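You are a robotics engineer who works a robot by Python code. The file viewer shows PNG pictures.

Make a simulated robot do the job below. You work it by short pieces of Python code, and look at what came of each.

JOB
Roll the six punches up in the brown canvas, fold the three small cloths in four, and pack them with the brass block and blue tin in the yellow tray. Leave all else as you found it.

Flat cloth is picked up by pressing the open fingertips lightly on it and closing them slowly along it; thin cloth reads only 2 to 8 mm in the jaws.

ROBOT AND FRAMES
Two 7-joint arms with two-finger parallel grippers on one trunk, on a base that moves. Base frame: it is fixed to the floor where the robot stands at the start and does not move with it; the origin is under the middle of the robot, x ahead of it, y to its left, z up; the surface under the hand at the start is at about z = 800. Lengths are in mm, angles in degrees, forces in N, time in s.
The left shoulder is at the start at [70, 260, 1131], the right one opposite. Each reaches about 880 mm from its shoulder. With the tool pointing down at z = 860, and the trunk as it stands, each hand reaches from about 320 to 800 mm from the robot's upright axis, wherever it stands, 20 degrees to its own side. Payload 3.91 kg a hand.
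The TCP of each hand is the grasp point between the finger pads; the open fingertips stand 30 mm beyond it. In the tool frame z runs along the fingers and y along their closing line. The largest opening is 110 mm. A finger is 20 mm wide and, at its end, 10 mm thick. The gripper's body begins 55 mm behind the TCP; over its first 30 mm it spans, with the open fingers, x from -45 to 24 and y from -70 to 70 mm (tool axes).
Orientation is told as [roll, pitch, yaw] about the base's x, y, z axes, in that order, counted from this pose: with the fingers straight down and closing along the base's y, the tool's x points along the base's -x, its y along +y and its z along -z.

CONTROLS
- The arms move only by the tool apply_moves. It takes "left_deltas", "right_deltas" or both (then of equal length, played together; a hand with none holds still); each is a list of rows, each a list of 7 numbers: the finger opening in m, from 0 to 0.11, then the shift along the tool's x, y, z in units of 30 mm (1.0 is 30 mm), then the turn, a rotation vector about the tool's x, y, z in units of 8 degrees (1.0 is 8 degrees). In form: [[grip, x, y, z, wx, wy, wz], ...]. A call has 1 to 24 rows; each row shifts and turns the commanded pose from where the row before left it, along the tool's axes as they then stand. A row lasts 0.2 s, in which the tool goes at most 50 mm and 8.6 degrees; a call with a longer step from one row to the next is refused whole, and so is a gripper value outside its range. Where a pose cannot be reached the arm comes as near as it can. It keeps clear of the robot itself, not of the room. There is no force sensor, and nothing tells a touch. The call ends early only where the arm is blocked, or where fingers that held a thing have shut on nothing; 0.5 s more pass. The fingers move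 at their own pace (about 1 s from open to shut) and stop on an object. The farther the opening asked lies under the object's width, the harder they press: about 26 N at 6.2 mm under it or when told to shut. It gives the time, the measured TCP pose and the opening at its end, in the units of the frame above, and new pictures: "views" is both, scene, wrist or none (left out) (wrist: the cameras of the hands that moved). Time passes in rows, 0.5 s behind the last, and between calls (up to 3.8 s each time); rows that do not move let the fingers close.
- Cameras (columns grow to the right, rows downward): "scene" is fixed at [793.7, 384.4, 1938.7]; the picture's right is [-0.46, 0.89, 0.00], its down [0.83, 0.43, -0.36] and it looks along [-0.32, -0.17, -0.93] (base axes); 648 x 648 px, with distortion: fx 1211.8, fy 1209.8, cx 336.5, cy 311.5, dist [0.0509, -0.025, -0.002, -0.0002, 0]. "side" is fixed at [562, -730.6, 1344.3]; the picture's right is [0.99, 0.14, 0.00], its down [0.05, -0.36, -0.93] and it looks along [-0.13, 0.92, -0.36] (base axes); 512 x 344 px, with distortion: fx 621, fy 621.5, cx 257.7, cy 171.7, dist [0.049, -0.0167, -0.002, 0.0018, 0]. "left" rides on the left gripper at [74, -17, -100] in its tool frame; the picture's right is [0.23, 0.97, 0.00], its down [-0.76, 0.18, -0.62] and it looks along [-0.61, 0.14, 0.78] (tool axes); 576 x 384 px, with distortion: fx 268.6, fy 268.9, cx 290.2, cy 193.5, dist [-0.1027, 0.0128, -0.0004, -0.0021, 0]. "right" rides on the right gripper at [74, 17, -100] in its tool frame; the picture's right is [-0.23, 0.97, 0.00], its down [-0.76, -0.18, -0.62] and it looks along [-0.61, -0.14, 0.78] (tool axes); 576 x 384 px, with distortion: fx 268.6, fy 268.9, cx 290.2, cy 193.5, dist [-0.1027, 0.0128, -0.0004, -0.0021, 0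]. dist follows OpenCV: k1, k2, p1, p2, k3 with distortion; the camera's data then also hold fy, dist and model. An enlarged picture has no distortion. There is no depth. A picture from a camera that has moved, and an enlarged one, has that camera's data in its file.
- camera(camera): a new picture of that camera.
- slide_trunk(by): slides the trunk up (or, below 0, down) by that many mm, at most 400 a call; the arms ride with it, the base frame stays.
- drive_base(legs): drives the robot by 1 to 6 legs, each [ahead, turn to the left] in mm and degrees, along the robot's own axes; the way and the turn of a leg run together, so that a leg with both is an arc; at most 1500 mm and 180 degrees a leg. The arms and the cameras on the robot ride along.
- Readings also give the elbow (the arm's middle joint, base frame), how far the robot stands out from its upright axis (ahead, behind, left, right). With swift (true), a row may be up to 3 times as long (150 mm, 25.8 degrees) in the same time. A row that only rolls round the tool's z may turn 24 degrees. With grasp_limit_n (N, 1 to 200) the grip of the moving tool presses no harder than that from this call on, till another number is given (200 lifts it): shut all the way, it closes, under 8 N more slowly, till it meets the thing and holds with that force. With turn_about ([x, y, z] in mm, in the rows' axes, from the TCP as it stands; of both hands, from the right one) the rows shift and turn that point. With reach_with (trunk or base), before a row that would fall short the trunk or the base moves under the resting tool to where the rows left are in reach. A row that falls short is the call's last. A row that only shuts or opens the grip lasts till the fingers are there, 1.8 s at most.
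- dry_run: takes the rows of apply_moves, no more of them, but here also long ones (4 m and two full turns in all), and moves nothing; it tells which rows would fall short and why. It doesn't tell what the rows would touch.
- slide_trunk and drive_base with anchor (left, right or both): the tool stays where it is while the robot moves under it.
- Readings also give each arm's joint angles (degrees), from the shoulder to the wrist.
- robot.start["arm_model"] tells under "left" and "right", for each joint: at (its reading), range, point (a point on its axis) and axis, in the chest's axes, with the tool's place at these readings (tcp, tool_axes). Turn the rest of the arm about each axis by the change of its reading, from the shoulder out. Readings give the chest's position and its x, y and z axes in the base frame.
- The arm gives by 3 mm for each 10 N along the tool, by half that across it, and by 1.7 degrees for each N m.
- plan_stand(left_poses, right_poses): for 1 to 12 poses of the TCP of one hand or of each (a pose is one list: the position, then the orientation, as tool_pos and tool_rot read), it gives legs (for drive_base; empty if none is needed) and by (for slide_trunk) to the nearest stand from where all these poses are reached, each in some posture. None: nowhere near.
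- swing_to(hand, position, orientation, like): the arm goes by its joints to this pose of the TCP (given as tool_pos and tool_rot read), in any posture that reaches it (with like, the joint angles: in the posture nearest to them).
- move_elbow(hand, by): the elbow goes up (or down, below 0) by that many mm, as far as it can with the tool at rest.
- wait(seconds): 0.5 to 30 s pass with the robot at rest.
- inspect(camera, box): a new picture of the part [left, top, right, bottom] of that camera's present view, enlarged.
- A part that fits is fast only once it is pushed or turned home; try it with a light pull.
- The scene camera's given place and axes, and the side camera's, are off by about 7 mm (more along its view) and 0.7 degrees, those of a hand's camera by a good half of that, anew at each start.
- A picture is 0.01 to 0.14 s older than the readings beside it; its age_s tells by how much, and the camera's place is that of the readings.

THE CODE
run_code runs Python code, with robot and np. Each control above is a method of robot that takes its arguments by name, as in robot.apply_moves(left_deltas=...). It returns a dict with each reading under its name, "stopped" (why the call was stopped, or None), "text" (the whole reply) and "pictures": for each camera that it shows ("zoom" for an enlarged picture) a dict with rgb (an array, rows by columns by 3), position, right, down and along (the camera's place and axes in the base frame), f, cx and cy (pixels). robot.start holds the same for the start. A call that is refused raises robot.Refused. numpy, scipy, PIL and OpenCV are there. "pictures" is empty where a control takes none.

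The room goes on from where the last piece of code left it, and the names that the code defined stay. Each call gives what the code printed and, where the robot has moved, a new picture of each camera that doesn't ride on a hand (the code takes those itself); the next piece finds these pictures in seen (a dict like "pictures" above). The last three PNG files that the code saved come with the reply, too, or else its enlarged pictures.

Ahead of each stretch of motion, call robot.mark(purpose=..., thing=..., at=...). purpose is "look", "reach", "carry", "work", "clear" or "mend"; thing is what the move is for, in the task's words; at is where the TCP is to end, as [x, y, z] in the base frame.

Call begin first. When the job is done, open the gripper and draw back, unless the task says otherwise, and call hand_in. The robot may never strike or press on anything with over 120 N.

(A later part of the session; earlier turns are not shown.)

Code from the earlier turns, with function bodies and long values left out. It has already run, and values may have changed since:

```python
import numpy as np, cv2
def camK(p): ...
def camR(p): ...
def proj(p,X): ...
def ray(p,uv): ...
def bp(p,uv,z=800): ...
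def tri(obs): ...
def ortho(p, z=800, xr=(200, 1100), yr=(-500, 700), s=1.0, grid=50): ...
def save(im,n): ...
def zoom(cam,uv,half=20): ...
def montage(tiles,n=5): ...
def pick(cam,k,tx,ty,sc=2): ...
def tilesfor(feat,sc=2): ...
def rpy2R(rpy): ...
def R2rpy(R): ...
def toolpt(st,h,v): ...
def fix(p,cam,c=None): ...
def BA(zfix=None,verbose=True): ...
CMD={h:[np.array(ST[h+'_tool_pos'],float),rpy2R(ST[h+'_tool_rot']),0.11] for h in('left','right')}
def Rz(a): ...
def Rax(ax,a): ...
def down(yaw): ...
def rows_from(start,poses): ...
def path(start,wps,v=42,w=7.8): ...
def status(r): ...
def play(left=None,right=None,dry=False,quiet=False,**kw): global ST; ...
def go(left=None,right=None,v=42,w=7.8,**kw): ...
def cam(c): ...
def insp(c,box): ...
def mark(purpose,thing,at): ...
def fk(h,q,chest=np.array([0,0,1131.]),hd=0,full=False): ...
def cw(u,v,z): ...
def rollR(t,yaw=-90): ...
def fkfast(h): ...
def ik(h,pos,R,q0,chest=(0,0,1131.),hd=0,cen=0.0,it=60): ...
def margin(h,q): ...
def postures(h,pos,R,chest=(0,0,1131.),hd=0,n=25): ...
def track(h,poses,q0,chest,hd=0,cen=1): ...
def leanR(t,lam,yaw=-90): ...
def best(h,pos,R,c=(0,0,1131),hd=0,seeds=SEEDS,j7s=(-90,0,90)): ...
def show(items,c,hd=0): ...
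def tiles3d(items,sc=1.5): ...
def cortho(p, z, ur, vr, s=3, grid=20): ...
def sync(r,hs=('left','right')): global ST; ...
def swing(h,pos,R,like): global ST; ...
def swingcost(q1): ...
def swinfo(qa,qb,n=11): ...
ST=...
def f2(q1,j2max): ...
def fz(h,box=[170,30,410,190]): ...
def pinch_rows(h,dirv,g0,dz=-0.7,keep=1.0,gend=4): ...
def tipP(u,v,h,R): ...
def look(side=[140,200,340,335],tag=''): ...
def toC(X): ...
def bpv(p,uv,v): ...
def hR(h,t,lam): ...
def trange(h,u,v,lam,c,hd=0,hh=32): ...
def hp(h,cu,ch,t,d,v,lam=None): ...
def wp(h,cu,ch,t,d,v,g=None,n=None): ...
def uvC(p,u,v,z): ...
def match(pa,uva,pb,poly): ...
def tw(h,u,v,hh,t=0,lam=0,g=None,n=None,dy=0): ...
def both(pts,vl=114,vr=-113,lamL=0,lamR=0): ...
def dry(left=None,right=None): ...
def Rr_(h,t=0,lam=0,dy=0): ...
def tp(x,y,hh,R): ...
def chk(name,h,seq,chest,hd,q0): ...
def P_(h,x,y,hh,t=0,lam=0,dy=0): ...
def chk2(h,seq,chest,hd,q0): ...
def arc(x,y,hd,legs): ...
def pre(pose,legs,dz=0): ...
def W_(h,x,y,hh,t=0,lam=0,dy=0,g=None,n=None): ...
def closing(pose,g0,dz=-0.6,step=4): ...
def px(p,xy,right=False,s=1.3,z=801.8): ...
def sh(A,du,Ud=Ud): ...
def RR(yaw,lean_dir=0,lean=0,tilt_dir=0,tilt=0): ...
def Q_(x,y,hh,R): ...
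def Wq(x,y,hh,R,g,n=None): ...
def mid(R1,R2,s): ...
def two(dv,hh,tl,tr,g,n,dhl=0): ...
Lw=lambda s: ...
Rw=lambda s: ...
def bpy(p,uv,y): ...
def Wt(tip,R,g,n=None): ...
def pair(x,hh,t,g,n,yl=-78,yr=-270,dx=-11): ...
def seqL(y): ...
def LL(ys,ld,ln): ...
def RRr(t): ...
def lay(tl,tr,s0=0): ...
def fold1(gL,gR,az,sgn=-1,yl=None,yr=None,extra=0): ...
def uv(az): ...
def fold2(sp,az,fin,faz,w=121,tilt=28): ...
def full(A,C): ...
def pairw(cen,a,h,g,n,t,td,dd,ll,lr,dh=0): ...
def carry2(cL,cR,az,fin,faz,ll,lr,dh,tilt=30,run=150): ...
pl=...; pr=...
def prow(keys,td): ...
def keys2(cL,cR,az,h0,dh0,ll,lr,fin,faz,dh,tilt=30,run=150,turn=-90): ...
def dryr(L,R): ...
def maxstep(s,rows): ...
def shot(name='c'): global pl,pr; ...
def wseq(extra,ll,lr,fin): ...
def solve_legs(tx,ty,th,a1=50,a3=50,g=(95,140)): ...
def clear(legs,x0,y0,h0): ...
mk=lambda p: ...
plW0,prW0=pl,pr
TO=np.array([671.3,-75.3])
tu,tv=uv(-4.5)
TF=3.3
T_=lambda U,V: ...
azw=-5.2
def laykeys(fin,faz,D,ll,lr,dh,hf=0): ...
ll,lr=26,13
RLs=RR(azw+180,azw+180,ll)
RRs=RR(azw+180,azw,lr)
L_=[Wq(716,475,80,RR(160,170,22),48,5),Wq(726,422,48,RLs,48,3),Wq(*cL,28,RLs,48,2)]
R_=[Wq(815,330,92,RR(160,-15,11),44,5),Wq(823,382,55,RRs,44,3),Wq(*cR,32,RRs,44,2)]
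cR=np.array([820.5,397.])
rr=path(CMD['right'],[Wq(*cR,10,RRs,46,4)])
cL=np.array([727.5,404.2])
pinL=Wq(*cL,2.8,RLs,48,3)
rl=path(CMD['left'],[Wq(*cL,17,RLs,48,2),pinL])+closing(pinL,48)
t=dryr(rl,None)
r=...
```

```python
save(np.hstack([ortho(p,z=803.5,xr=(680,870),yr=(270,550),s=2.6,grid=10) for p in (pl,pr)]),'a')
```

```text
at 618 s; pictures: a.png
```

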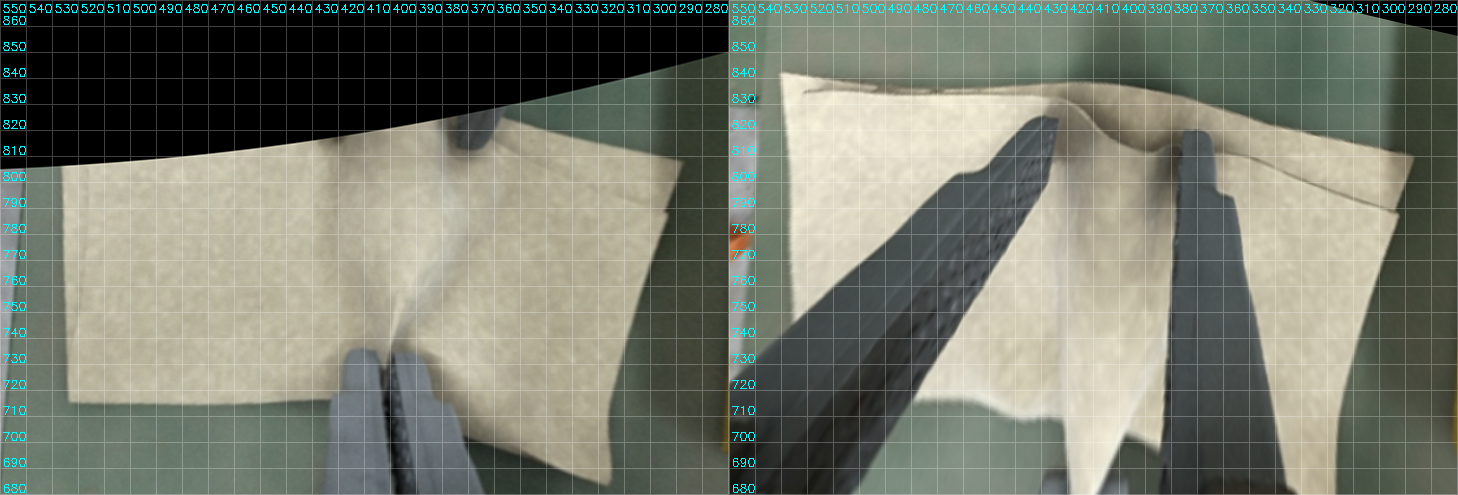

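```python
cR=np.array([821,404.5])
pinR=Wq(*cR,1.9,RRs,48,3)
rr=path(CMD['right'],[Wq(*cR,11,RRs,48,2),pinR])+closing(pinR,48)
rl=path(CMD['left'],[Wq(*(cL+[2,0]),10,RLs,0,5)])
t=dryr(rl,rr); print(t[:300])
if 'every row' in t:
    mark('work','white cloth',pinR[0].round().tolist())
    play(left=rl,right=rr); shot()
    z=insp('right',[190,60,390,220]); save(cv2.resize(z['rgb'],None,fx=1.6,fy=1.6,interpolation=cv2.INTER_CUBIC),'b')
```

```text
every row is in reach
left [715.9, 405.8, 838.0] [-0.2, 25.8, 174.5] gap 3.7 err [-0.5  0.4 -0.3] q [90.7, 1.3, -110.2, 96.9, -59.5, -25.5, -25.0]
right [827.7, 404.7, 833.8] [0.2, -13.0, 174.5] gap 4.1 err [-0.   0.8  2. ] q [93.3, -8.9, -140.7, 41.3, -53.5, 51.5, -0.7]
t 628.0 stopped None chest [215.5, 235.2, 1172.1]
at 629 s; pictures: scene, side, c.png, b.png
```

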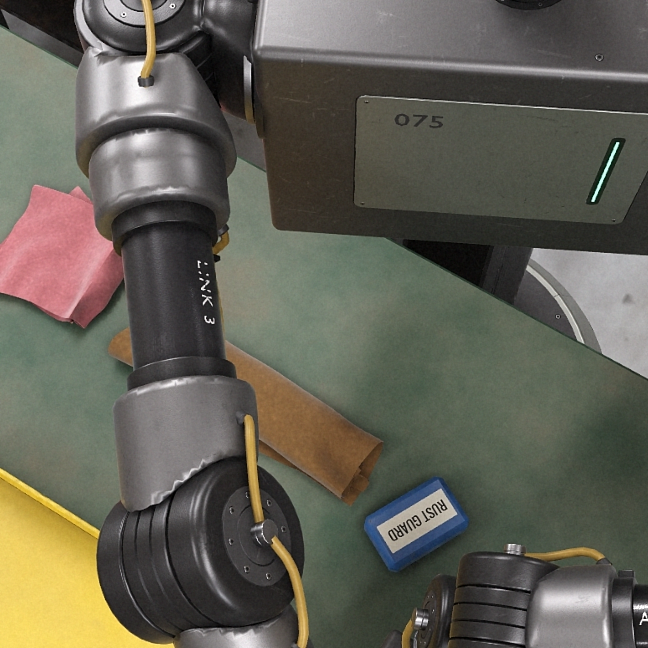

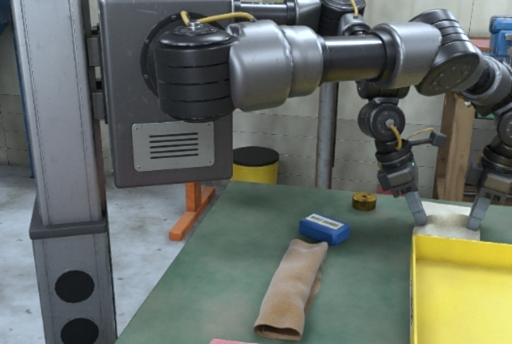

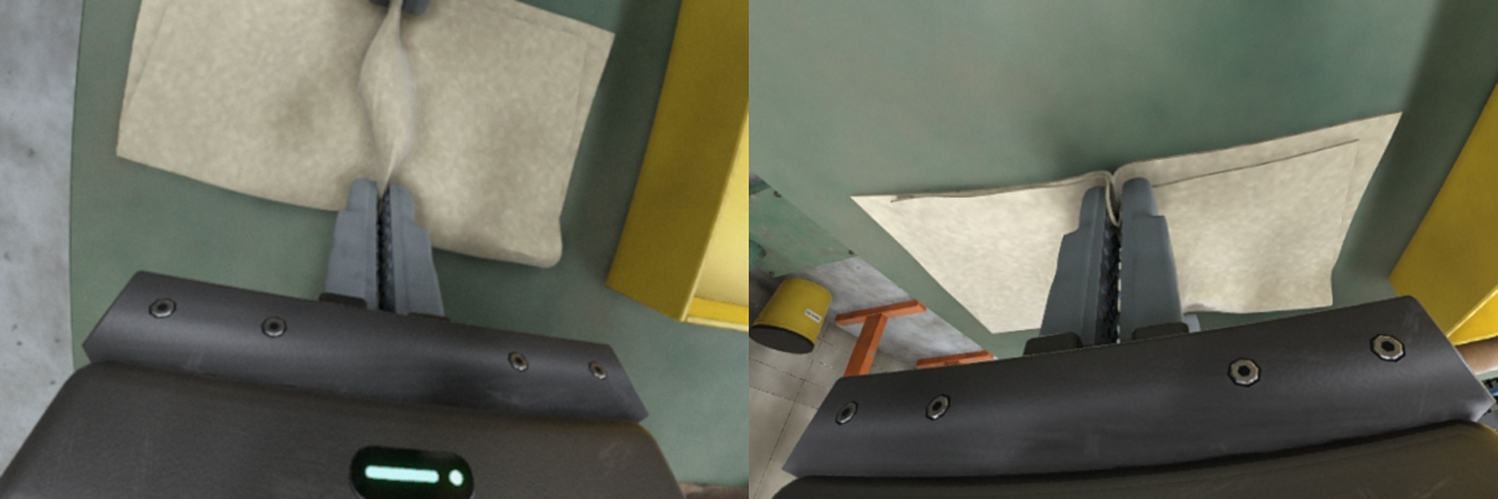

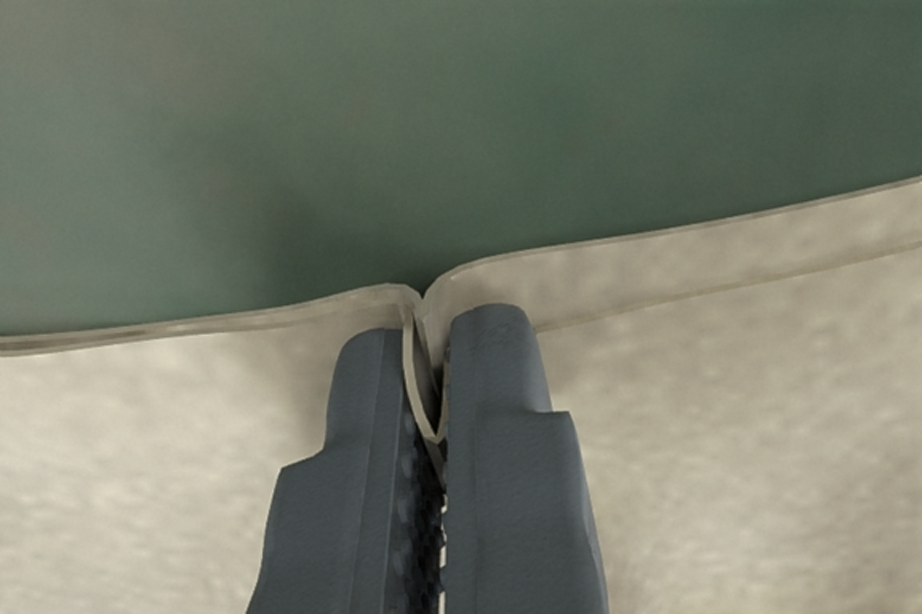

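```python
bx,by,bh=ST['robot x, y, heading']; dturn=-6-bh
fin=T_(162,211)
st=fin+tu*60
stp=Rz(-dturn)[:2,:2]@(st-[bx,by])+[bx,by]; ap=-94.5-dturn
c0=np.array([775.3,404.3]); D=46.8
K=[(0,*c0,-2.5,30,0,46,26,13,-5,0),(2,*c0,-4,68,0,D,26,13,-4,0),(4,*(c0*0.85+stp*0.15),-20,135,0,D,24,15,-3,0),(4,*(c0*0.45+stp*0.55),-42,168,3,D,21,17,-3,0),(5,*stp,ap,176,8,D,19,18,-3,0)]
PL,PR=prow(K,175.5-dturn)
l0,r0=pairw(c0,-2.5,30,0,2,0,0,46,26,13,-5)
PL=path(CMD['left'],[l0])+PL; PR=path(CMD['right'],[r0])+PR
print(len(PL),len(PR),maxstep(CMD['left'],PL),maxstep(CMD['right'],PR))
t=dryr(PL,PR); print(t[:400])
if 'every row' in t:
    mark('work','white cloth',PL[-1][0].round().tolist())
    play(left=PL,right=PR); shot()
```

```text
17 17 (np.float64(20.39635852781236), np.float64(5.859435127945309)) (np.float64(20.025960674223175), np.float64(5.852433447171094))
every row is in reach
left [854.6, 512.2, 1005.9] [-8.6, 18.7, 111.4] gap 3.7 err [0.2 0.2 0.5] q [107.4, -2.1, -121.0, 50.5, -51.6, 35.8, -113.4]
right [899.4, 409.9, 1003.4] [-8.6, -17.9, 116.6] gap 4.1 err [-0.8  0.8  0.8] q [103.1, 7.6, -106.5, 49.4, -67.6, 27.4, 45.3]
t 632.7 stopped None chest [215.8, 235.5, 1173.3]
at 633 s; pictures: scene, side, c.png
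```

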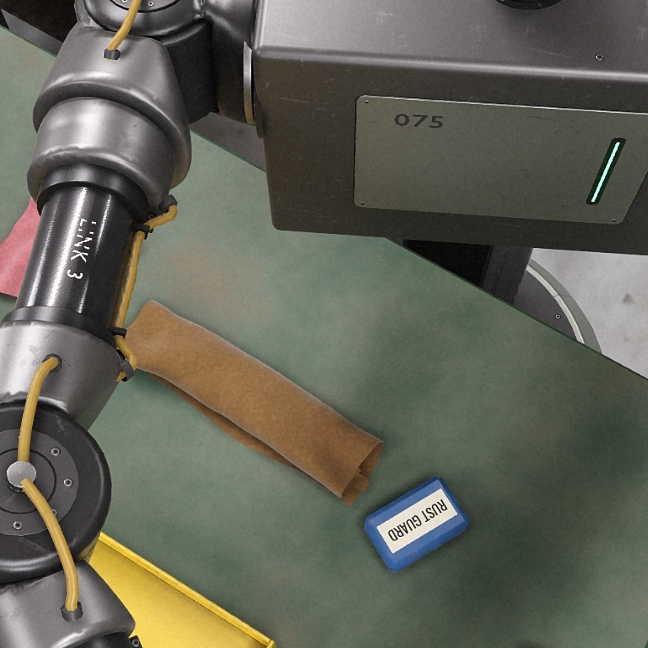

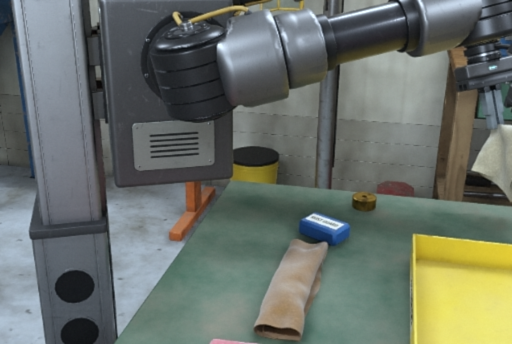

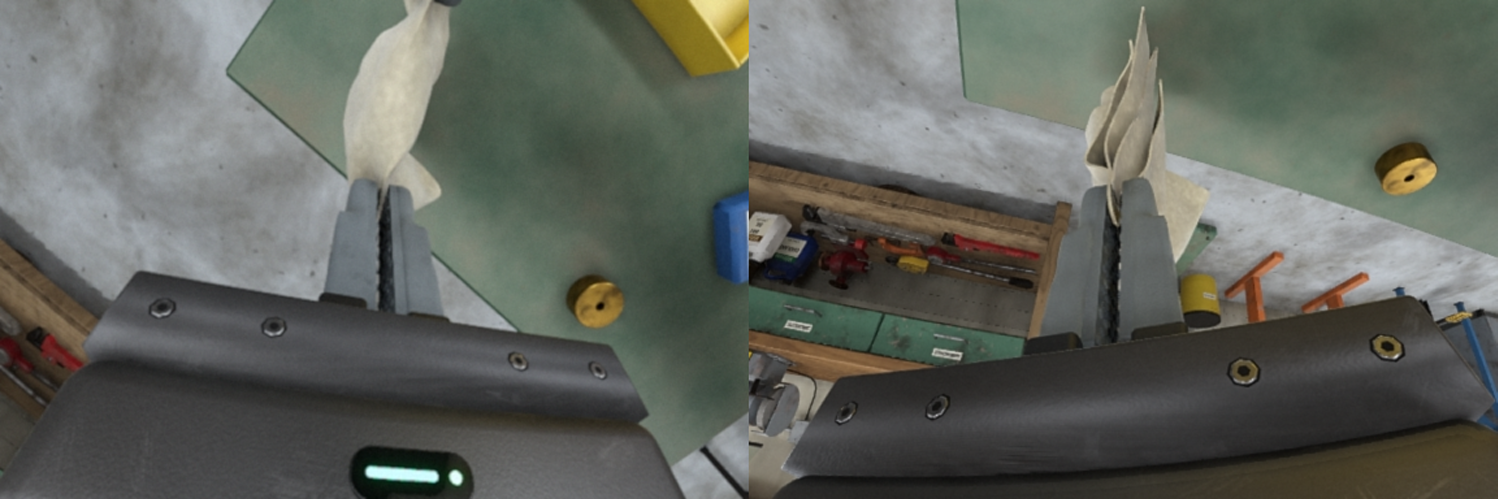

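```python
pd=cam('side')
for q in[(511,203),(470,166)]:
    v=ray(pd,q)[0]; print([(pd['position']+v*((y-pd['position'][1])/v[1])).round() for y in(400,450,500)])
v=ray(pr,(1143/1.3-576,7/1.3))[0]; print([(pr['position']+v*((z-pr['position'][2])/v[2])).round() for z in(850,865,880)])
mark('carry','white cloth',[905,175,1005])
keepL=[x.copy() if hasattr(x,'copy') else x for x in CMD['left']]; keepR=[x.copy() if hasattr(x,'copy') else x for x in CMD['right']]
r=robot.drive_base(legs=[[0,float(round(dturn,1))]]); sync(r); print(r['robot x, y, heading'],r['stopped'],r['left_tool_pos'],r['right_tool_pos'],r['left_tool_rot'],r['right_tool_rot'],r['left_finger_gap'],r['right_finger_gap'])
shot()
```

```text
[array([883., 400., 865.]), array([897., 450., 844.]), array([912., 500., 823.])]
[array([801., 400., 934.]), array([811., 450., 916.]), array([822., 500., 898.])]
[array([901., 397., 850.]), array([902., 391., 865.]), array([902., 385., 880.])]
[216.4, 237.2, -6.1] None [910.2, 178.0, 1005.0] [900.8, 66.7, 1002.4] [-8.5, 18.9, 82.7] [-8.6, -17.8, 88.4] 3.7 4.1
at 636 s; pictures: scene, side, c.png
```

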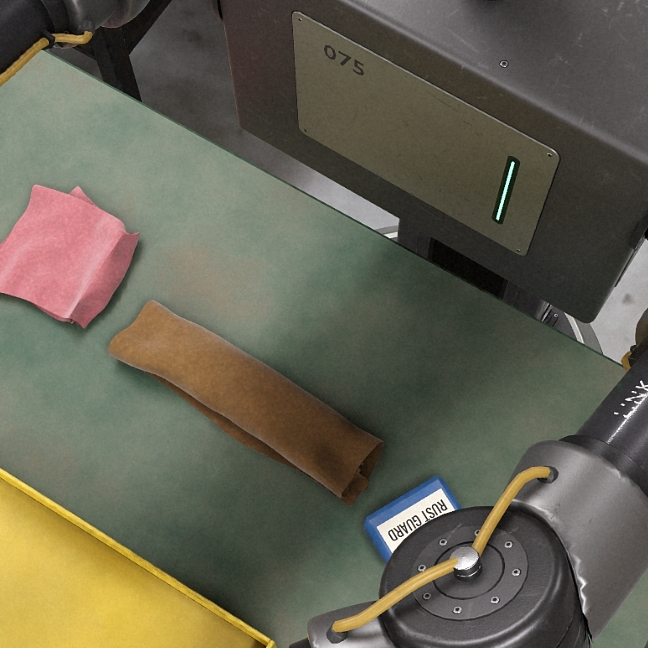

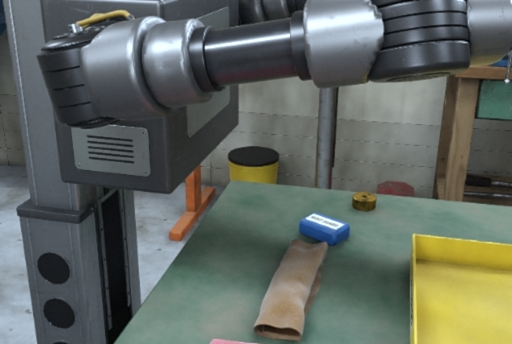

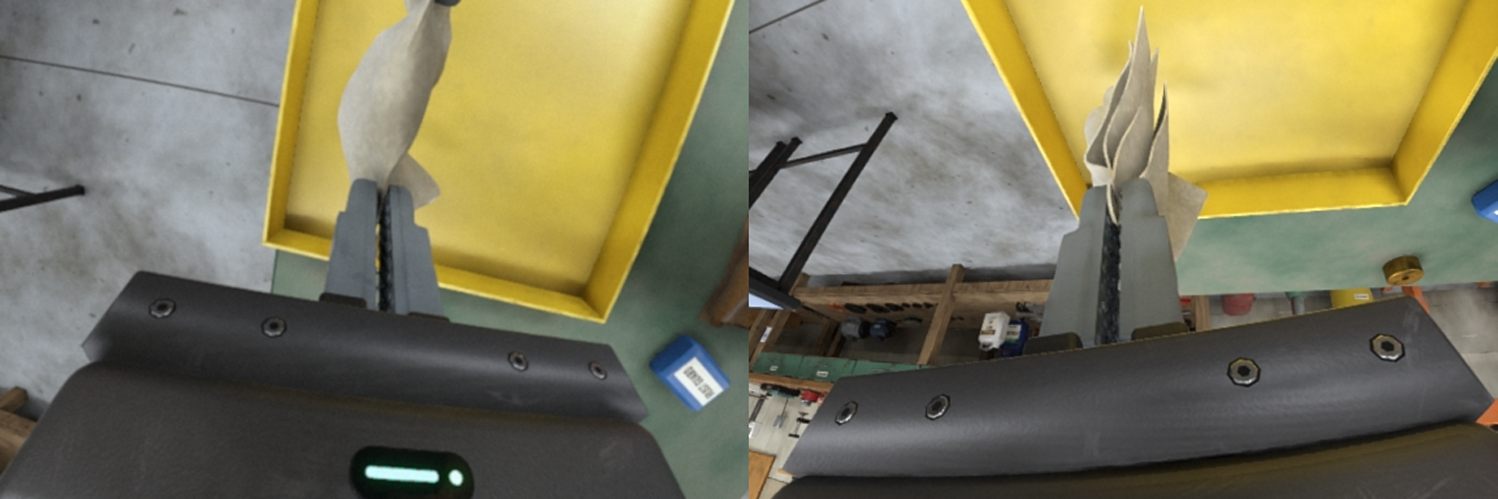

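```python
K=laykeys(fin,-4.5,D,18,18,-3,TF)
K[0]=(0,*(fin+tu*62),-94.5,175,8,D,19,18,-3,0)
PL,PR=prow(K,175.5); print(len(PL),maxstep(CMD['left'],PL),maxstep(CMD['right'],PR))
t=dryr(PL,PR); print(t[:400])
if 'every row' in t:
    mark('carry','white cloth',PL[15][0].round().tolist())
    play(left=PL[:16],right=PR[:16]); shot()
```

```text
23 (np.float64(25.754119149911478), np.float64(5.596846846846848)) (np.float64(26.559732270554754), np.float64(5.596846846846847))
every row is in reach
left [841.6, 178.5, 845.4] [-25.0, 16.3, 78.1] gap 3.7 err [-0.6 -0.6  0.7] q [95.2, 6.8, -121.1, 84.0, -37.8, -11.2, -105.0]
right [833.4, 66.7, 841.9] [-25.2, -16.6, 93.3] gap 4.4 err [ 0.  -0.7  0.2] q [85.4, 24.4, -103.2, 88.4, -46.6, -14.7, 53.8]
t 640.1 stopped None chest [216.0, 235.2, 1173.3]
at 640 s; pictures: scene, side, c.png
```

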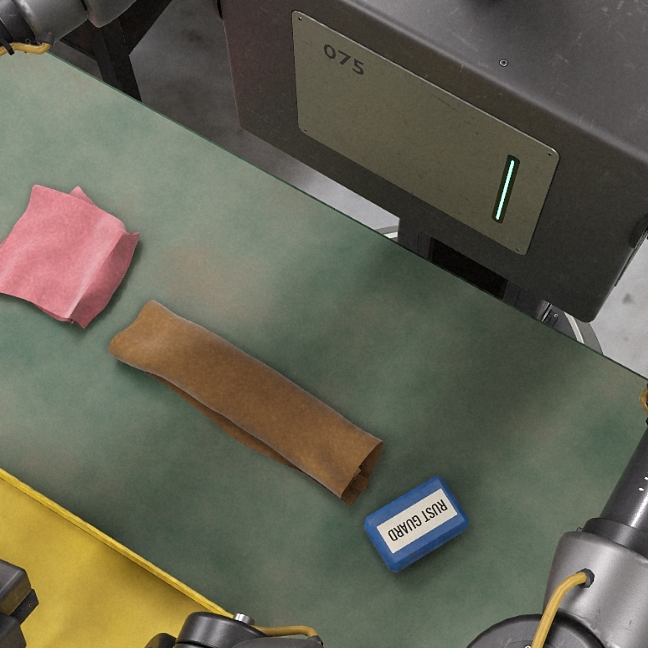

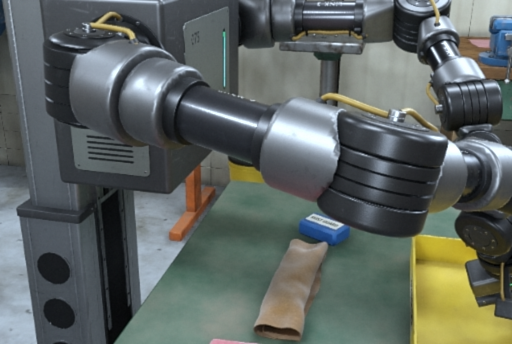

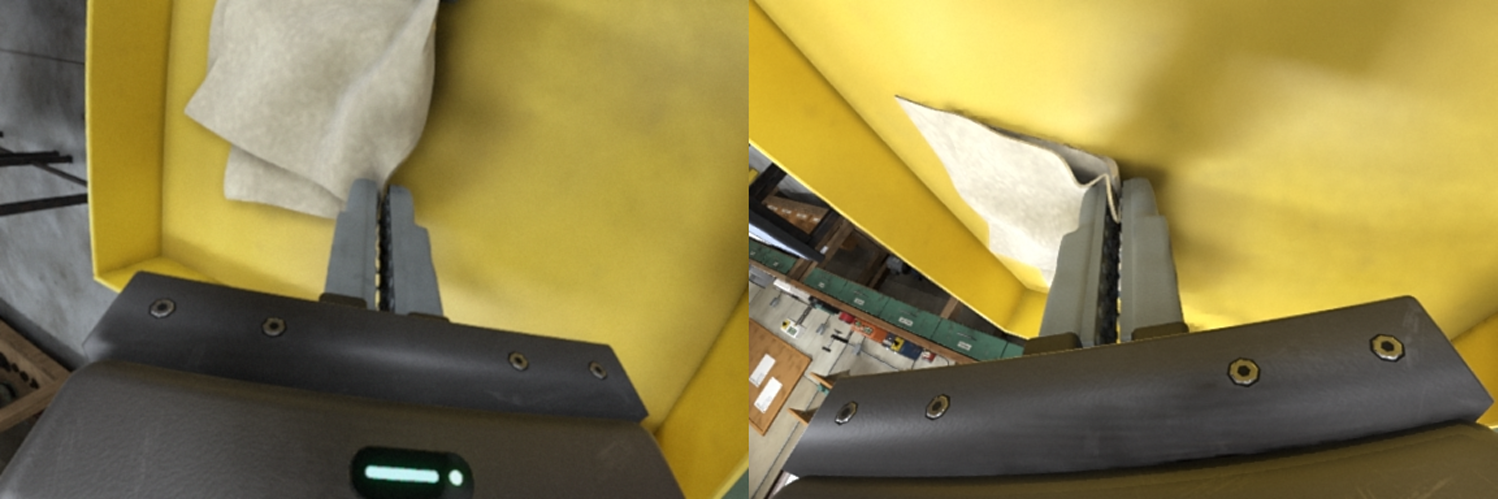

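```python
UV=lambda p: np.array([(p[:2]-TO)@tu,(p[:2]-TO)@tv]).round(0)
print('top spine',UV(px(pl,(185,112),z=812)),'low spine',UV(px(pl,(225,198),z=810)),'corner',UV(px(pr,(895,96),True,z=809)),'tips',UV(CMD['left'][0]+30*CMD['left'][1][:,2]),UV(CMD['right'][0]+30*CMD['right'][1][:,2]))
z=insp('right',[90,50,330,240]); save(cv2.resize(z['rgb'],None,fx=1.8,fy=1.8,interpolation=cv2.INTER_CUBIC),'b')
z=insp('left',[120,0,360,190]); save(cv2.resize(z['rgb'],None,fx=1.8,fy=1.8,interpolation=cv2.INTER_CUBIC),'a')
```

```text
top spine [286. 241.] low spine [254. 283.] corner [261. 119.] tips [162. 258.] [162. 164.]
at 640 s; pictures: b.png, a.png
```

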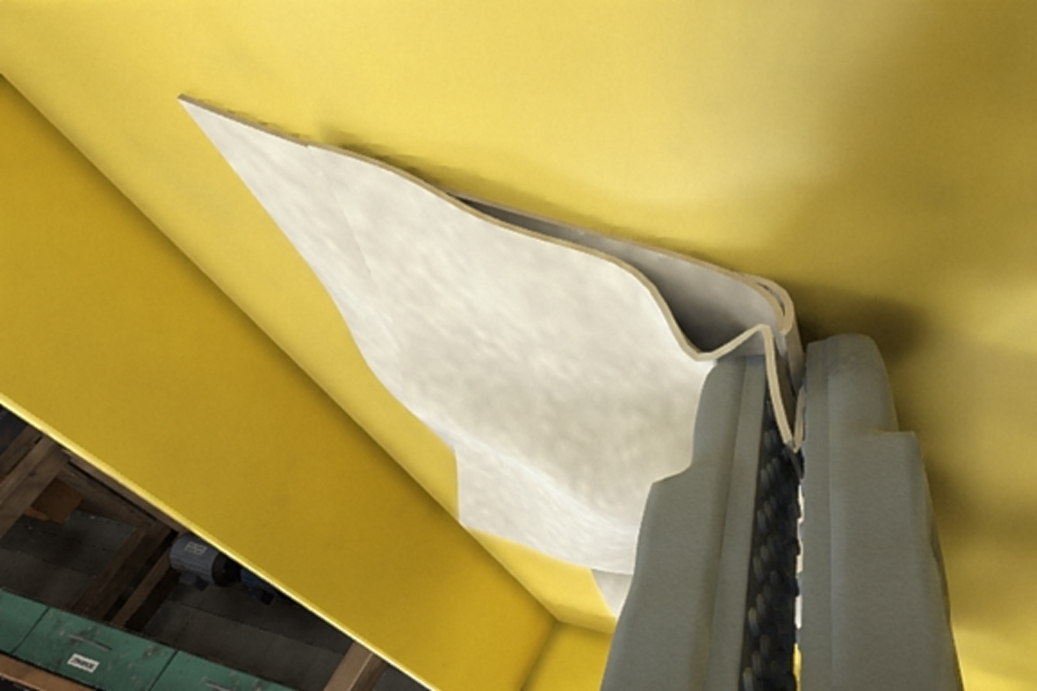

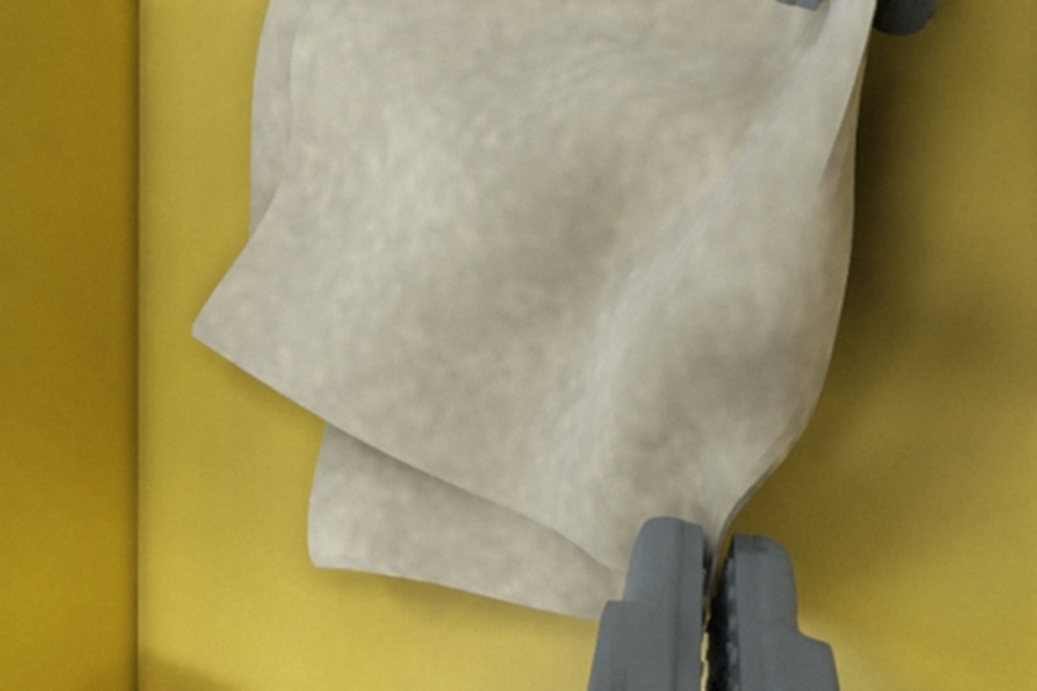

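```python
zr=insp('right',[90,50,330,240]); zl=insp('left',[120,0,360,190])
for n,a,b in(('top',(193,332),(460,520)),('low',(311,560),(592,570))):
    X,e=tri([(zl,np.array(a)/1.8),(zr,np.array(b)/1.8)]); print(n,UV(X),X[2].round(1),e)
for q in[(180,97),(310,146),(450,192),(770,275),(370,275),(365,360),(455,448)]:
    print(q,UV(bp(zr,np.array(q)/1.8,810)))
for q in[(270,2),(252,100),(250,235),(293,50),(278,180),(850,200),(820,390),(760,485),(600,615)]:
    print('L',q,UV(bp(zl,np.array(q)/1.8,812)),UV(bp(zl,np.array(q)/1.8,830)))
```

```text
top [282. 240.] 817.3 [np.float64(0.9), np.float64(0.9)]
low [264. 283.] 804.0 [np.float64(3.9), np.float64(3.9)]
(180, 97) [259. 118.]
(310, 146) [239. 126.]
(450, 192) [215. 134.]
(770, 275) [164. 145.]
(370, 275) [250. 154.]
(365, 360) [275. 182.]
(455, 448) [271. 214.]
L (270, 2) [270. 180.] [252. 185.]
L (252, 100) [273. 196.] [255. 199.]
L (250, 235) [272. 219.] [254. 220.]
L (293, 50) [264. 187.] [247. 191.]
L (278, 180) [266. 208.] [249. 210.]
L (850, 200) [154. 195.] [149. 198.]
L (820, 390) [151. 223.] [147. 223.]
L (760, 485) [157. 241.] [152. 239.]
L (600, 615) [183. 273.] [175. 267.]
at 640 s; pictures: 1132_zoom.png, 1133_zoom.png
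```

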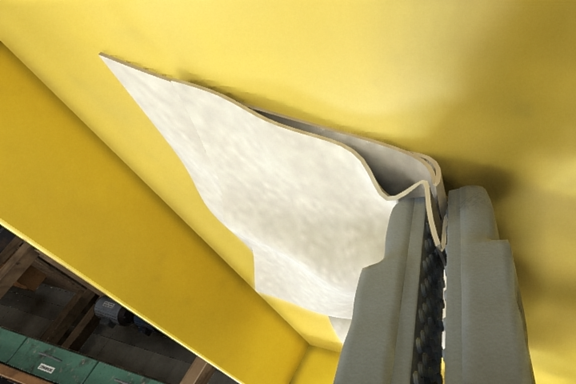

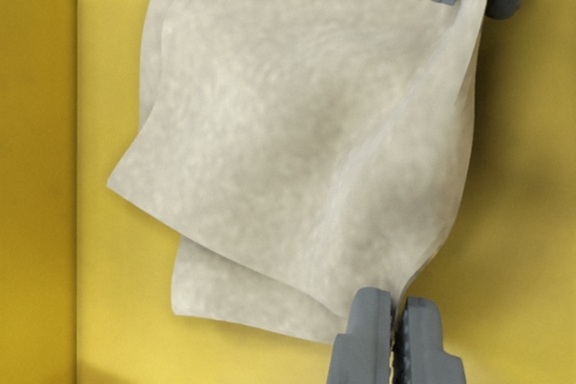

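```python
La=PL[16:]; Ra=PR[16:]
La=La[:4]+path(La[3],[Wq(*T_(140,262),60,RR(85.5,85.5,12),46,2),Wq(*T_(170,300),115,RR(85.5,85.5,5),46,3)])
Ra=Ra[:4]+path(Ra[3],[Wq(*T_(138,160),60,RR(85.5,-94.5,12),46,2),Wq(*T_(160,130),115,RR(85.5,-94.5,5),46,3)])
t=dryr(La,Ra); print(t[:300])
if 'every row' in t:
    mark('clear','white cloth',La[-1][0].round().tolist())
    play(left=La,right=Ra); shot()
def tortho(p,z,Ur=(-20,330),Vr=(-20,360),s=2.0,g=20):
    Us=np.arange(Ur[1],Ur[0],-1/s); Vs=np.arange(Vr[1],Vr[0],-1/s); V,U=np.meshgrid(Vs,Us)
    P=TO+U[...,None]*tu+V[...,None]*tv
    q=proj(p,np.concatenate([P,np.full_like(U,z)[...,None]],-1)).astype(np.float32)
    im=cv2.remap(p['rgb'],q[...,0],q[...,1],cv2.INTER_CUBIC); ov=im.copy()
    for u in range(int(np.ceil(Ur[0]/g)*g),Ur[1]+1,g): r_=int((Ur[1]-u)*s); cv2.line(ov,(0,r_),(im.shape[1],r_),(0,0,0),1)
    for v in range(int(np.ceil(Vr[0]/g)*g),Vr[1]+1,g): c_=int((Vr[1]-v)*s); cv2.line(ov,(c_,0),(c_,im.shape[0]),(0,0,0),1)
    im=cv2.addWeighted(im,0.85,ov,0.15,0)
    for u in range(int(np.ceil(Ur[0]/g)*g),Ur[1]+1,g): cv2.putText(im,str(u),(2,int((Ur[1]-u)*s)-2),0,0.4,(255,0,0),1)
    for v in range(int(np.ceil(Vr[0]/g)*g),Vr[1]+1,g): cv2.putText(im,str(v),(int((Vr[1]-v)*s)+2,12),0,0.4,(255,0,0),1)
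    return im
save(np.hstack([tortho(p,809,(100,320),(80,330),2.8) for p in (pl,pr)]),'a')
```

```text
every row is in reach
left [863.5, 212.2, 946.6] [0.0, 5.1, 85.5] gap 45.6 err [-1.  -0.8  0.4] q [106.2, -5.5, -127.5, 55.0, -59.9, 37.1, -112.3]
right [840.0, 38.4, 946.4] [-0.1, -5.1, 85.7] gap 45.6 err [-0.8 -0.7  0.2] q [103.7, 8.4, -115.4, 62.9, -70.6, 25.5, 54.6]
t 642.5 stopped None chest [216.1, 235.4, 1173.3]
at 642 s; pictures: scene, side, c.png, a.png
```

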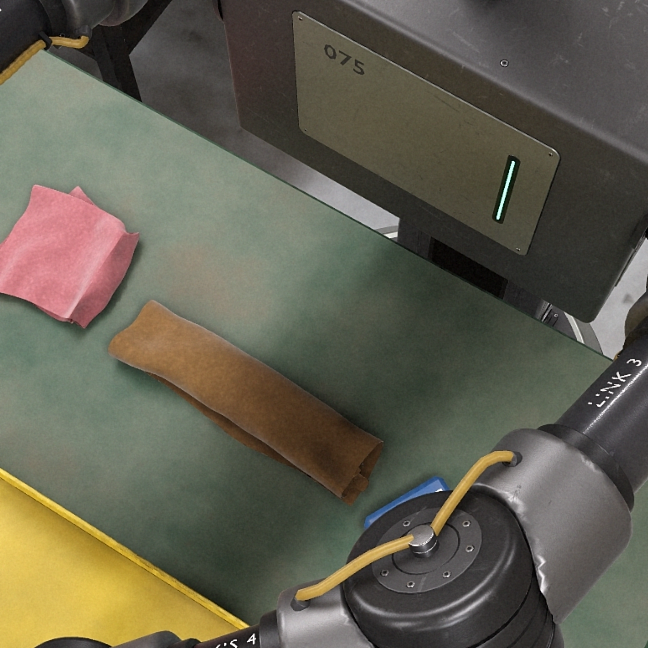

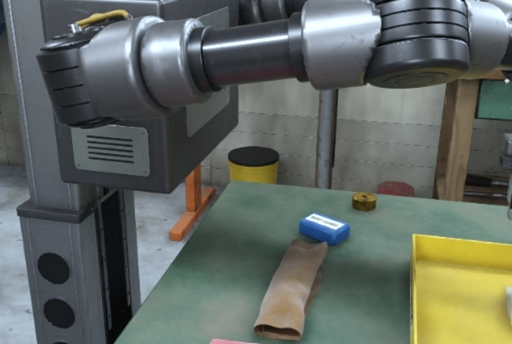

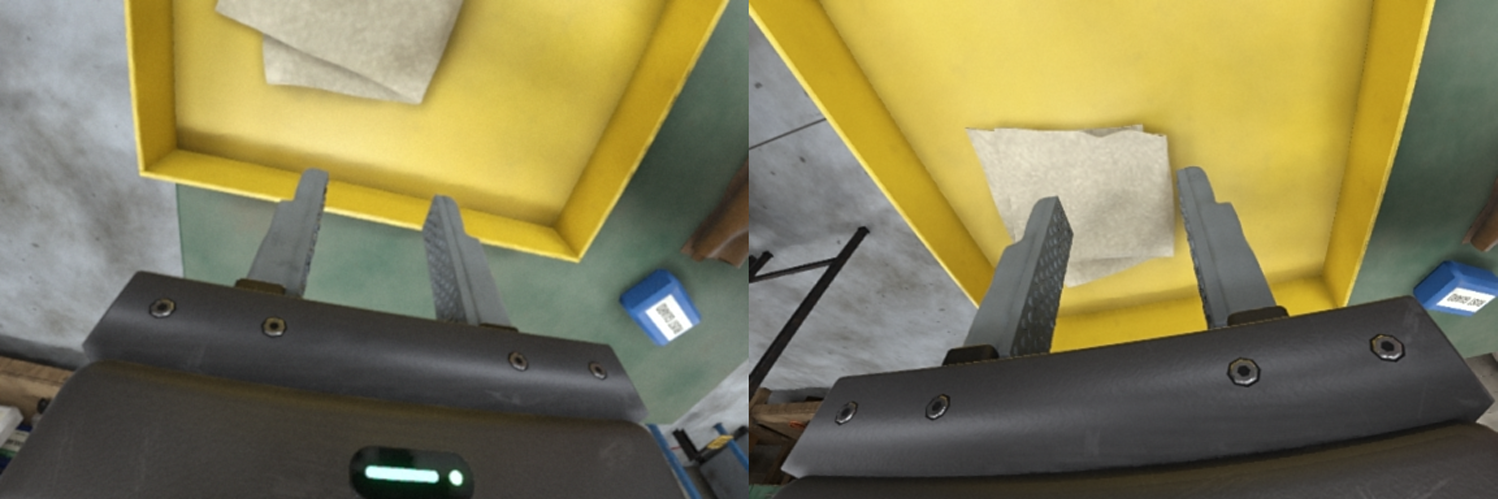

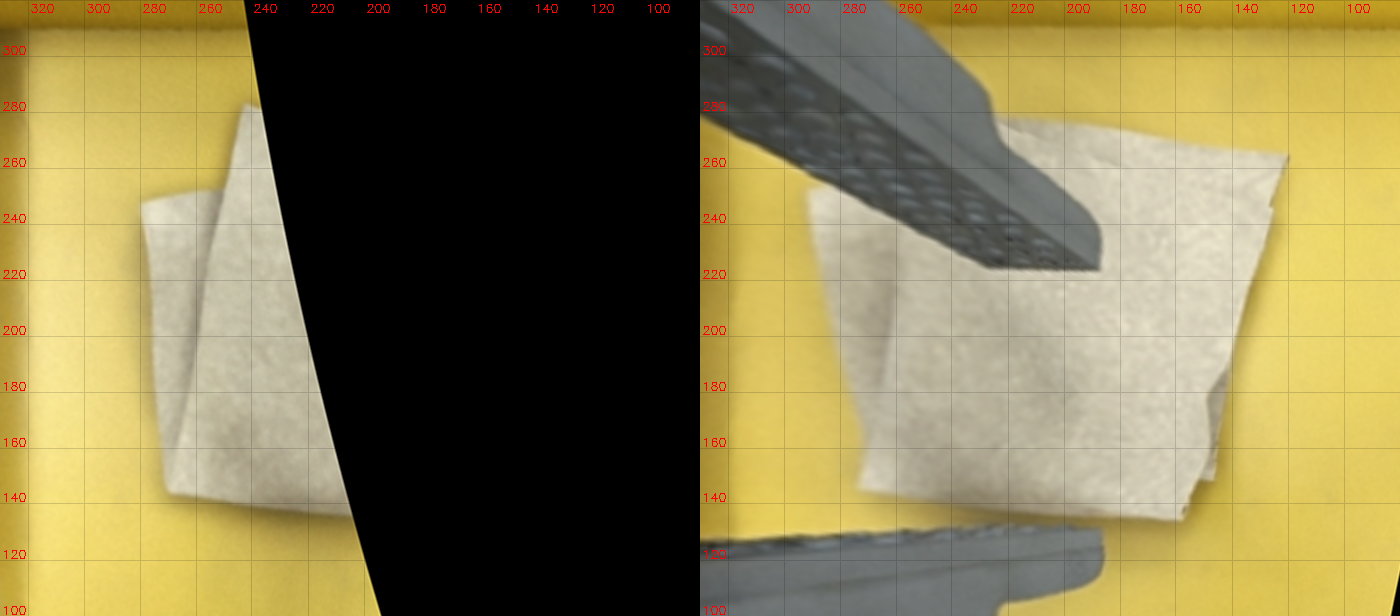

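```python
f=lambda q,r=False:(q[0]/1.3-(576 if r else 0),q[1]/1.3)
print(tri([(prW0,f((1141,238),1)),(pl,f((552,227))),(pr,f((1323,277),1))]))
print(tri([(prW0,f((803,208),1)),(pl,f((177,148)))]))
print(tri([(pl,f((421,104))),(pr,f((1173,256),1))]),tri([(pl,f((267,84))),(pr,f((1069,287),1))]))
zr=insp('right',[150,80,345,235]); save(cv2.resize(zr['rgb'],None,fx=2,fy=2,interpolation=cv2.INTER_CUBIC),'b')
zl=insp('left',[120,0,375,170]); save(cv2.resize(zl['rgb'],None,fx=2,fy=2,interpolation=cv2.INTER_CUBIC),'a')
```

```text
(array([699.20271264, 263.55340226, 807.19871777]), [np.float64(1.1), np.float64(2.0), np.float64(1.5)])
(array([1002.87375062,  234.65366633,  815.77101477]), [np.float64(0.1), np.float64(0.1)])
(array([836.76786626, 182.16523116, 813.59998971]), [np.float64(0.7), np.float64(0.7)]) (array([936.42955681, 182.67195097, 822.06554999]), [np.float64(0.3), np.float64(0.3)])
at 642 s; pictures: b.png, a.png
```

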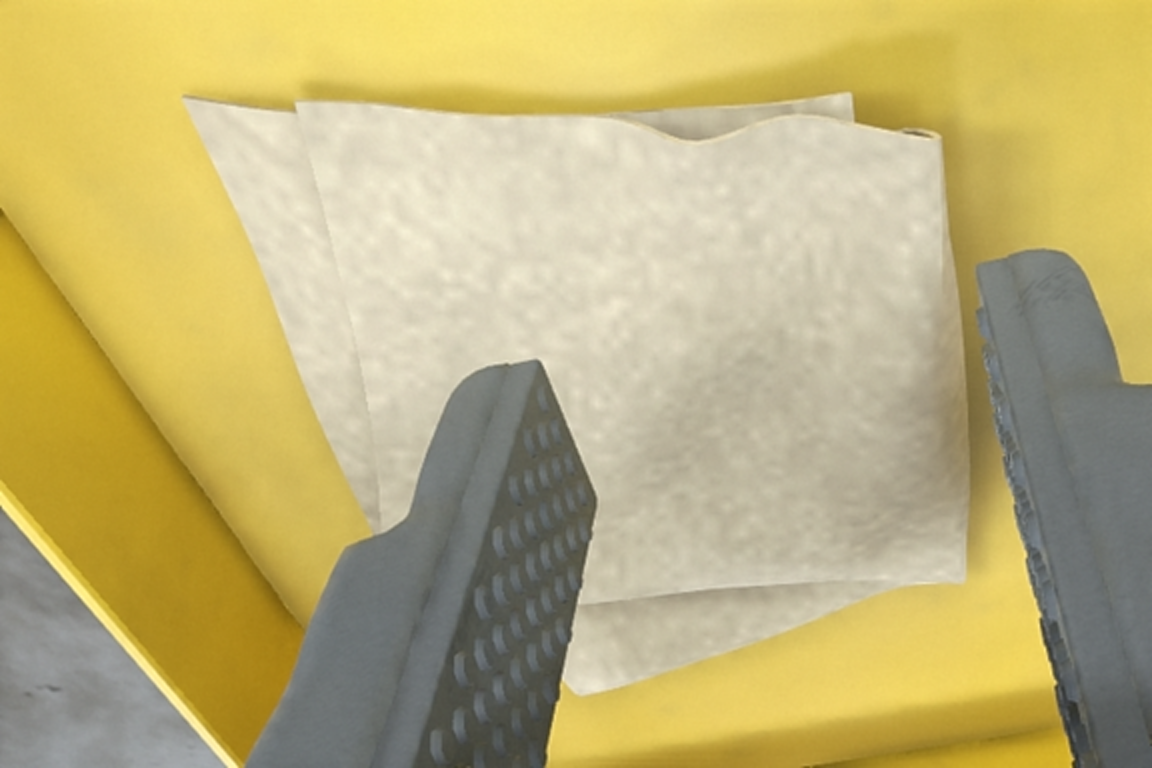

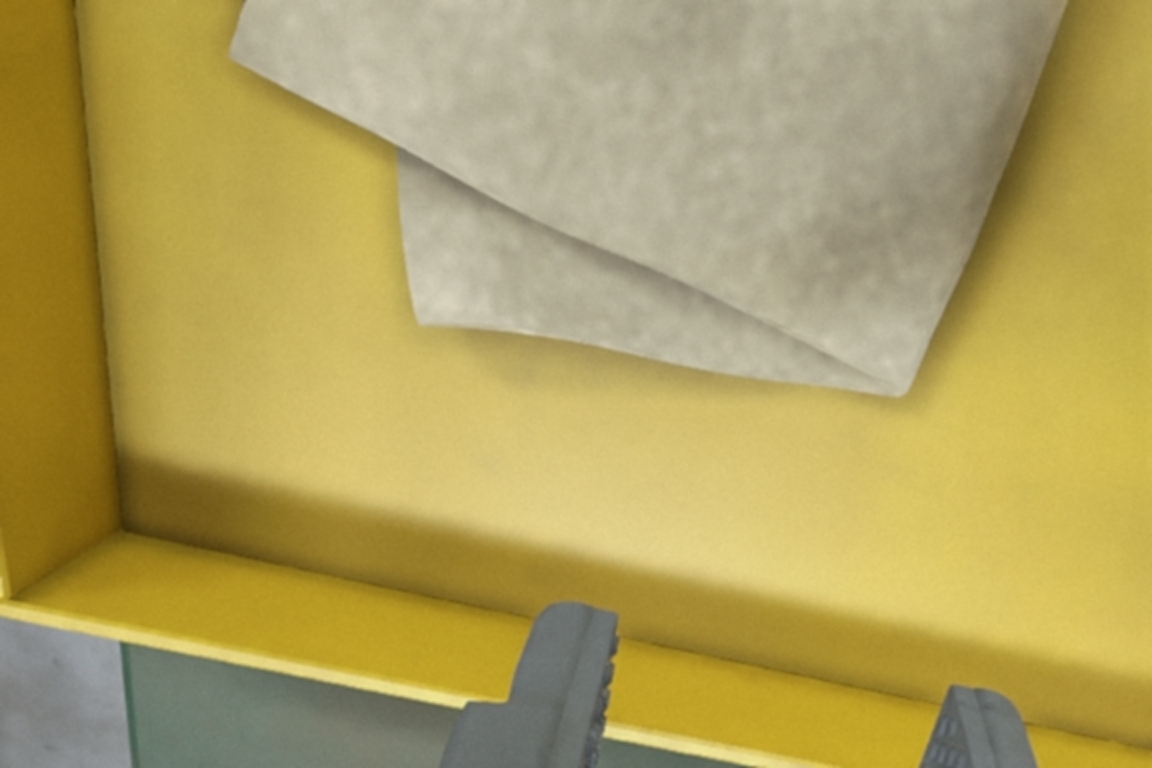

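```python
RLp=RR(175.5,175.5,11); RRp=RR(85.5,-94.5,12,175.5,16)
pinp=T_(238,280.5); d0=T_(245,141); d1=T_(247,163)
L_=[Wq(*T_(215,292),70,RR(140,160,9),0,7),Wq(*pinp,30,RLp,0,5),Wq(*pinp,8.5,RLp,0,4)]
R_=[Wq(*T_(215,134),70,RR(85.5,-94.5,9,175.5,10),0,7),Wq(*d0,30,RRp,0,5),Wq(*d0,9.5,RRp,0,4)]
t=dry(left=L_+[Wq(*pinp,7,RLp,0,4)],right=R_+[Wq(*d1,8,RRp,0,4)]); print(t[:400])
if 'every row' in t:
    mark('mend','white cloth',R_[-1][0].round().tolist())
    go(left=L_,right=R_); shot()
```

```text
every row is in reach
left [922.1, 188.2, 839.0] [1.7, 12.3, 175.5] gap 0.0 err [-2.8  2.1 -0.2] q [89.9, -17.0, -130.8, 24.8, -59.7, 27.5, -34.8]
right [917.9, 40.3, 839.2] [-16.2, -11.7, 89.0] gap 0.0 err [-0.2 -0.2  0.2] q [93.5, 8.7, -119.5, 54.7, -47.2, 15.0, 51.7]
t 648.7 stopped None chest [216.1, 235.3, 1152.2]
at 649 s; pictures: scene, side, c.png
```

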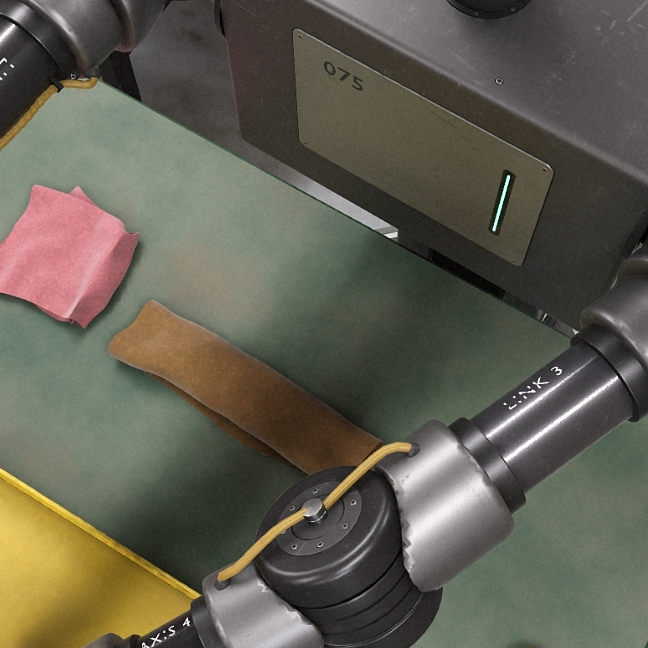

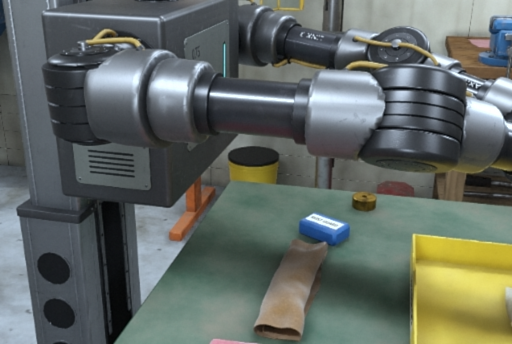

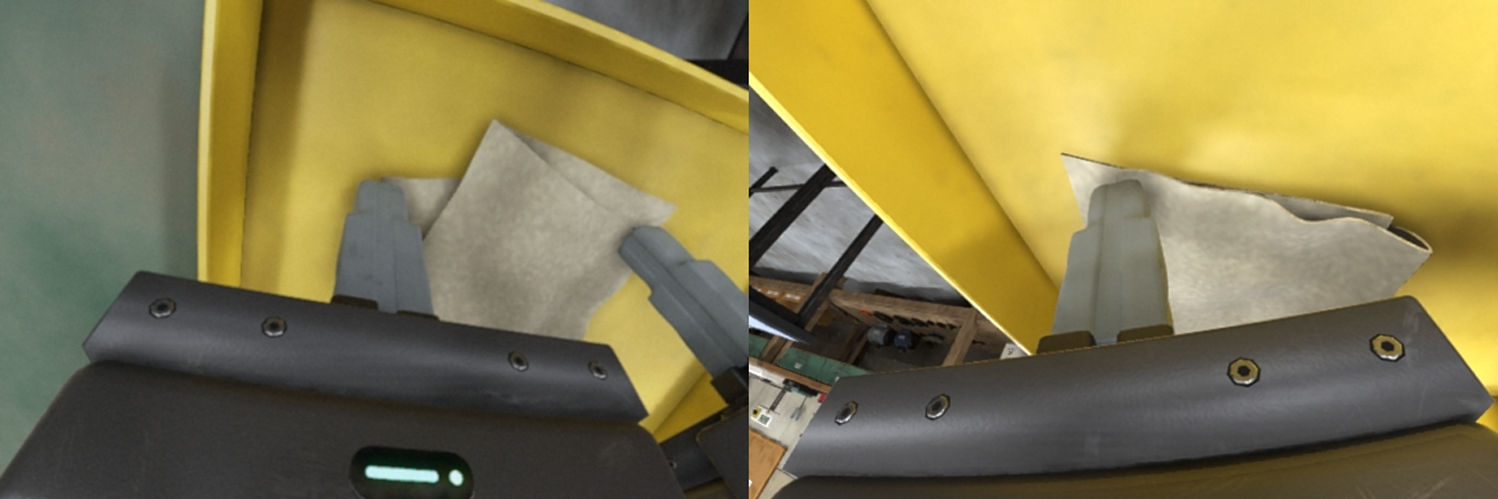

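```python
pinp=T_(238,278.5)
RLp=RR(175.5,175.5,13)
go(left=[Wq(*pinp,5.8,RLp,0,2)],right=[Wq(*d0,7.2,RRp,0,2)])
```

```text
left [918.8, 188.2, 837.0] [3.4, 15.6, 175.5] gap 0.0 err [-4.9  4.   0.7] q [89.5, -9.7, -114.4, 36.1, -61.8, 9.0, -37.3]
right [917.7, 40.2, 838.8] [-16.2, -11.8, 89.0] gap 0.0 err [-0.4 -0.3  2.1] q [93.1, 8.5, -119.6, 54.3, -46.9, 14.9, 51.6]
t 649.6 stopped None chest [215.3, 235.0, 1155.0]
at 650 s; pictures: scene, side
```

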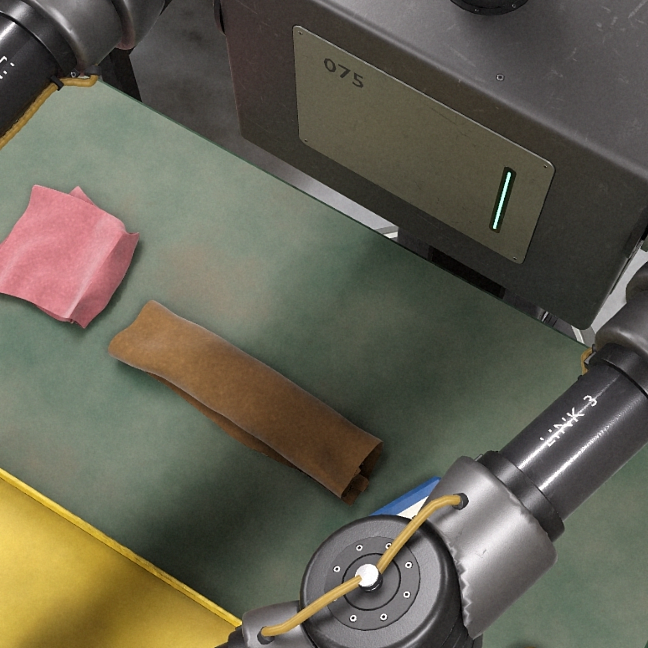

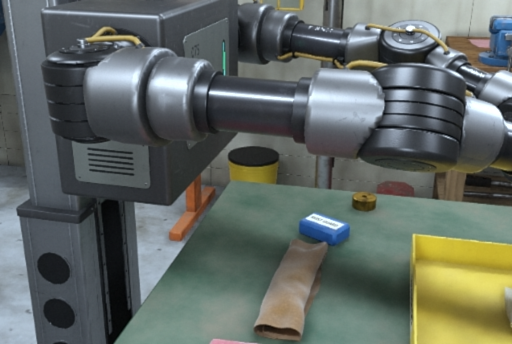

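```python
RLp=RR(175.5,175.5,15.5,85.5,3.5); pinp=T_(235,279.5)
RR2=RR(88,-94.5,20,175.5,16)
L_=[Wq(*pinp,5.6,RLp,0,2),Wq(*pinp,5.6,RLp,0,6)]
R_=[Wq(*d0,7.8,RRp,0,2),Wq(*T_(248,166),8.8,RR2,0,6)]
t=dry(left=L_,right=R_); print(t[:300])
if 'every row' in t:
    go(left=L_,right=R_); shot()
    save(tortho(pl,810,(100,320),(80,330),2.8),'a')
```

```text
every row is in reach
left [914.8, 191.9, 836.6] [7.3, 18.1, 176.9] gap 0.0 err [-4.9  4.6  0.8] q [89.5, -2.9, -109.8, 48.8, -58.6, 1.3, -32.9]
right [922.5, 60.8, 839.0] [-18.0, -18.5, 93.8] gap 0.0 err [-0.5 -0.3  1.8] q [91.2, 9.9, -117.0, 53.6, -41.8, 18.2, 47.8]
t 651.8 stopped None chest [215.2, 235.4, 1154.9]
at 652 s; pictures: scene, side, c.png, a.png
```

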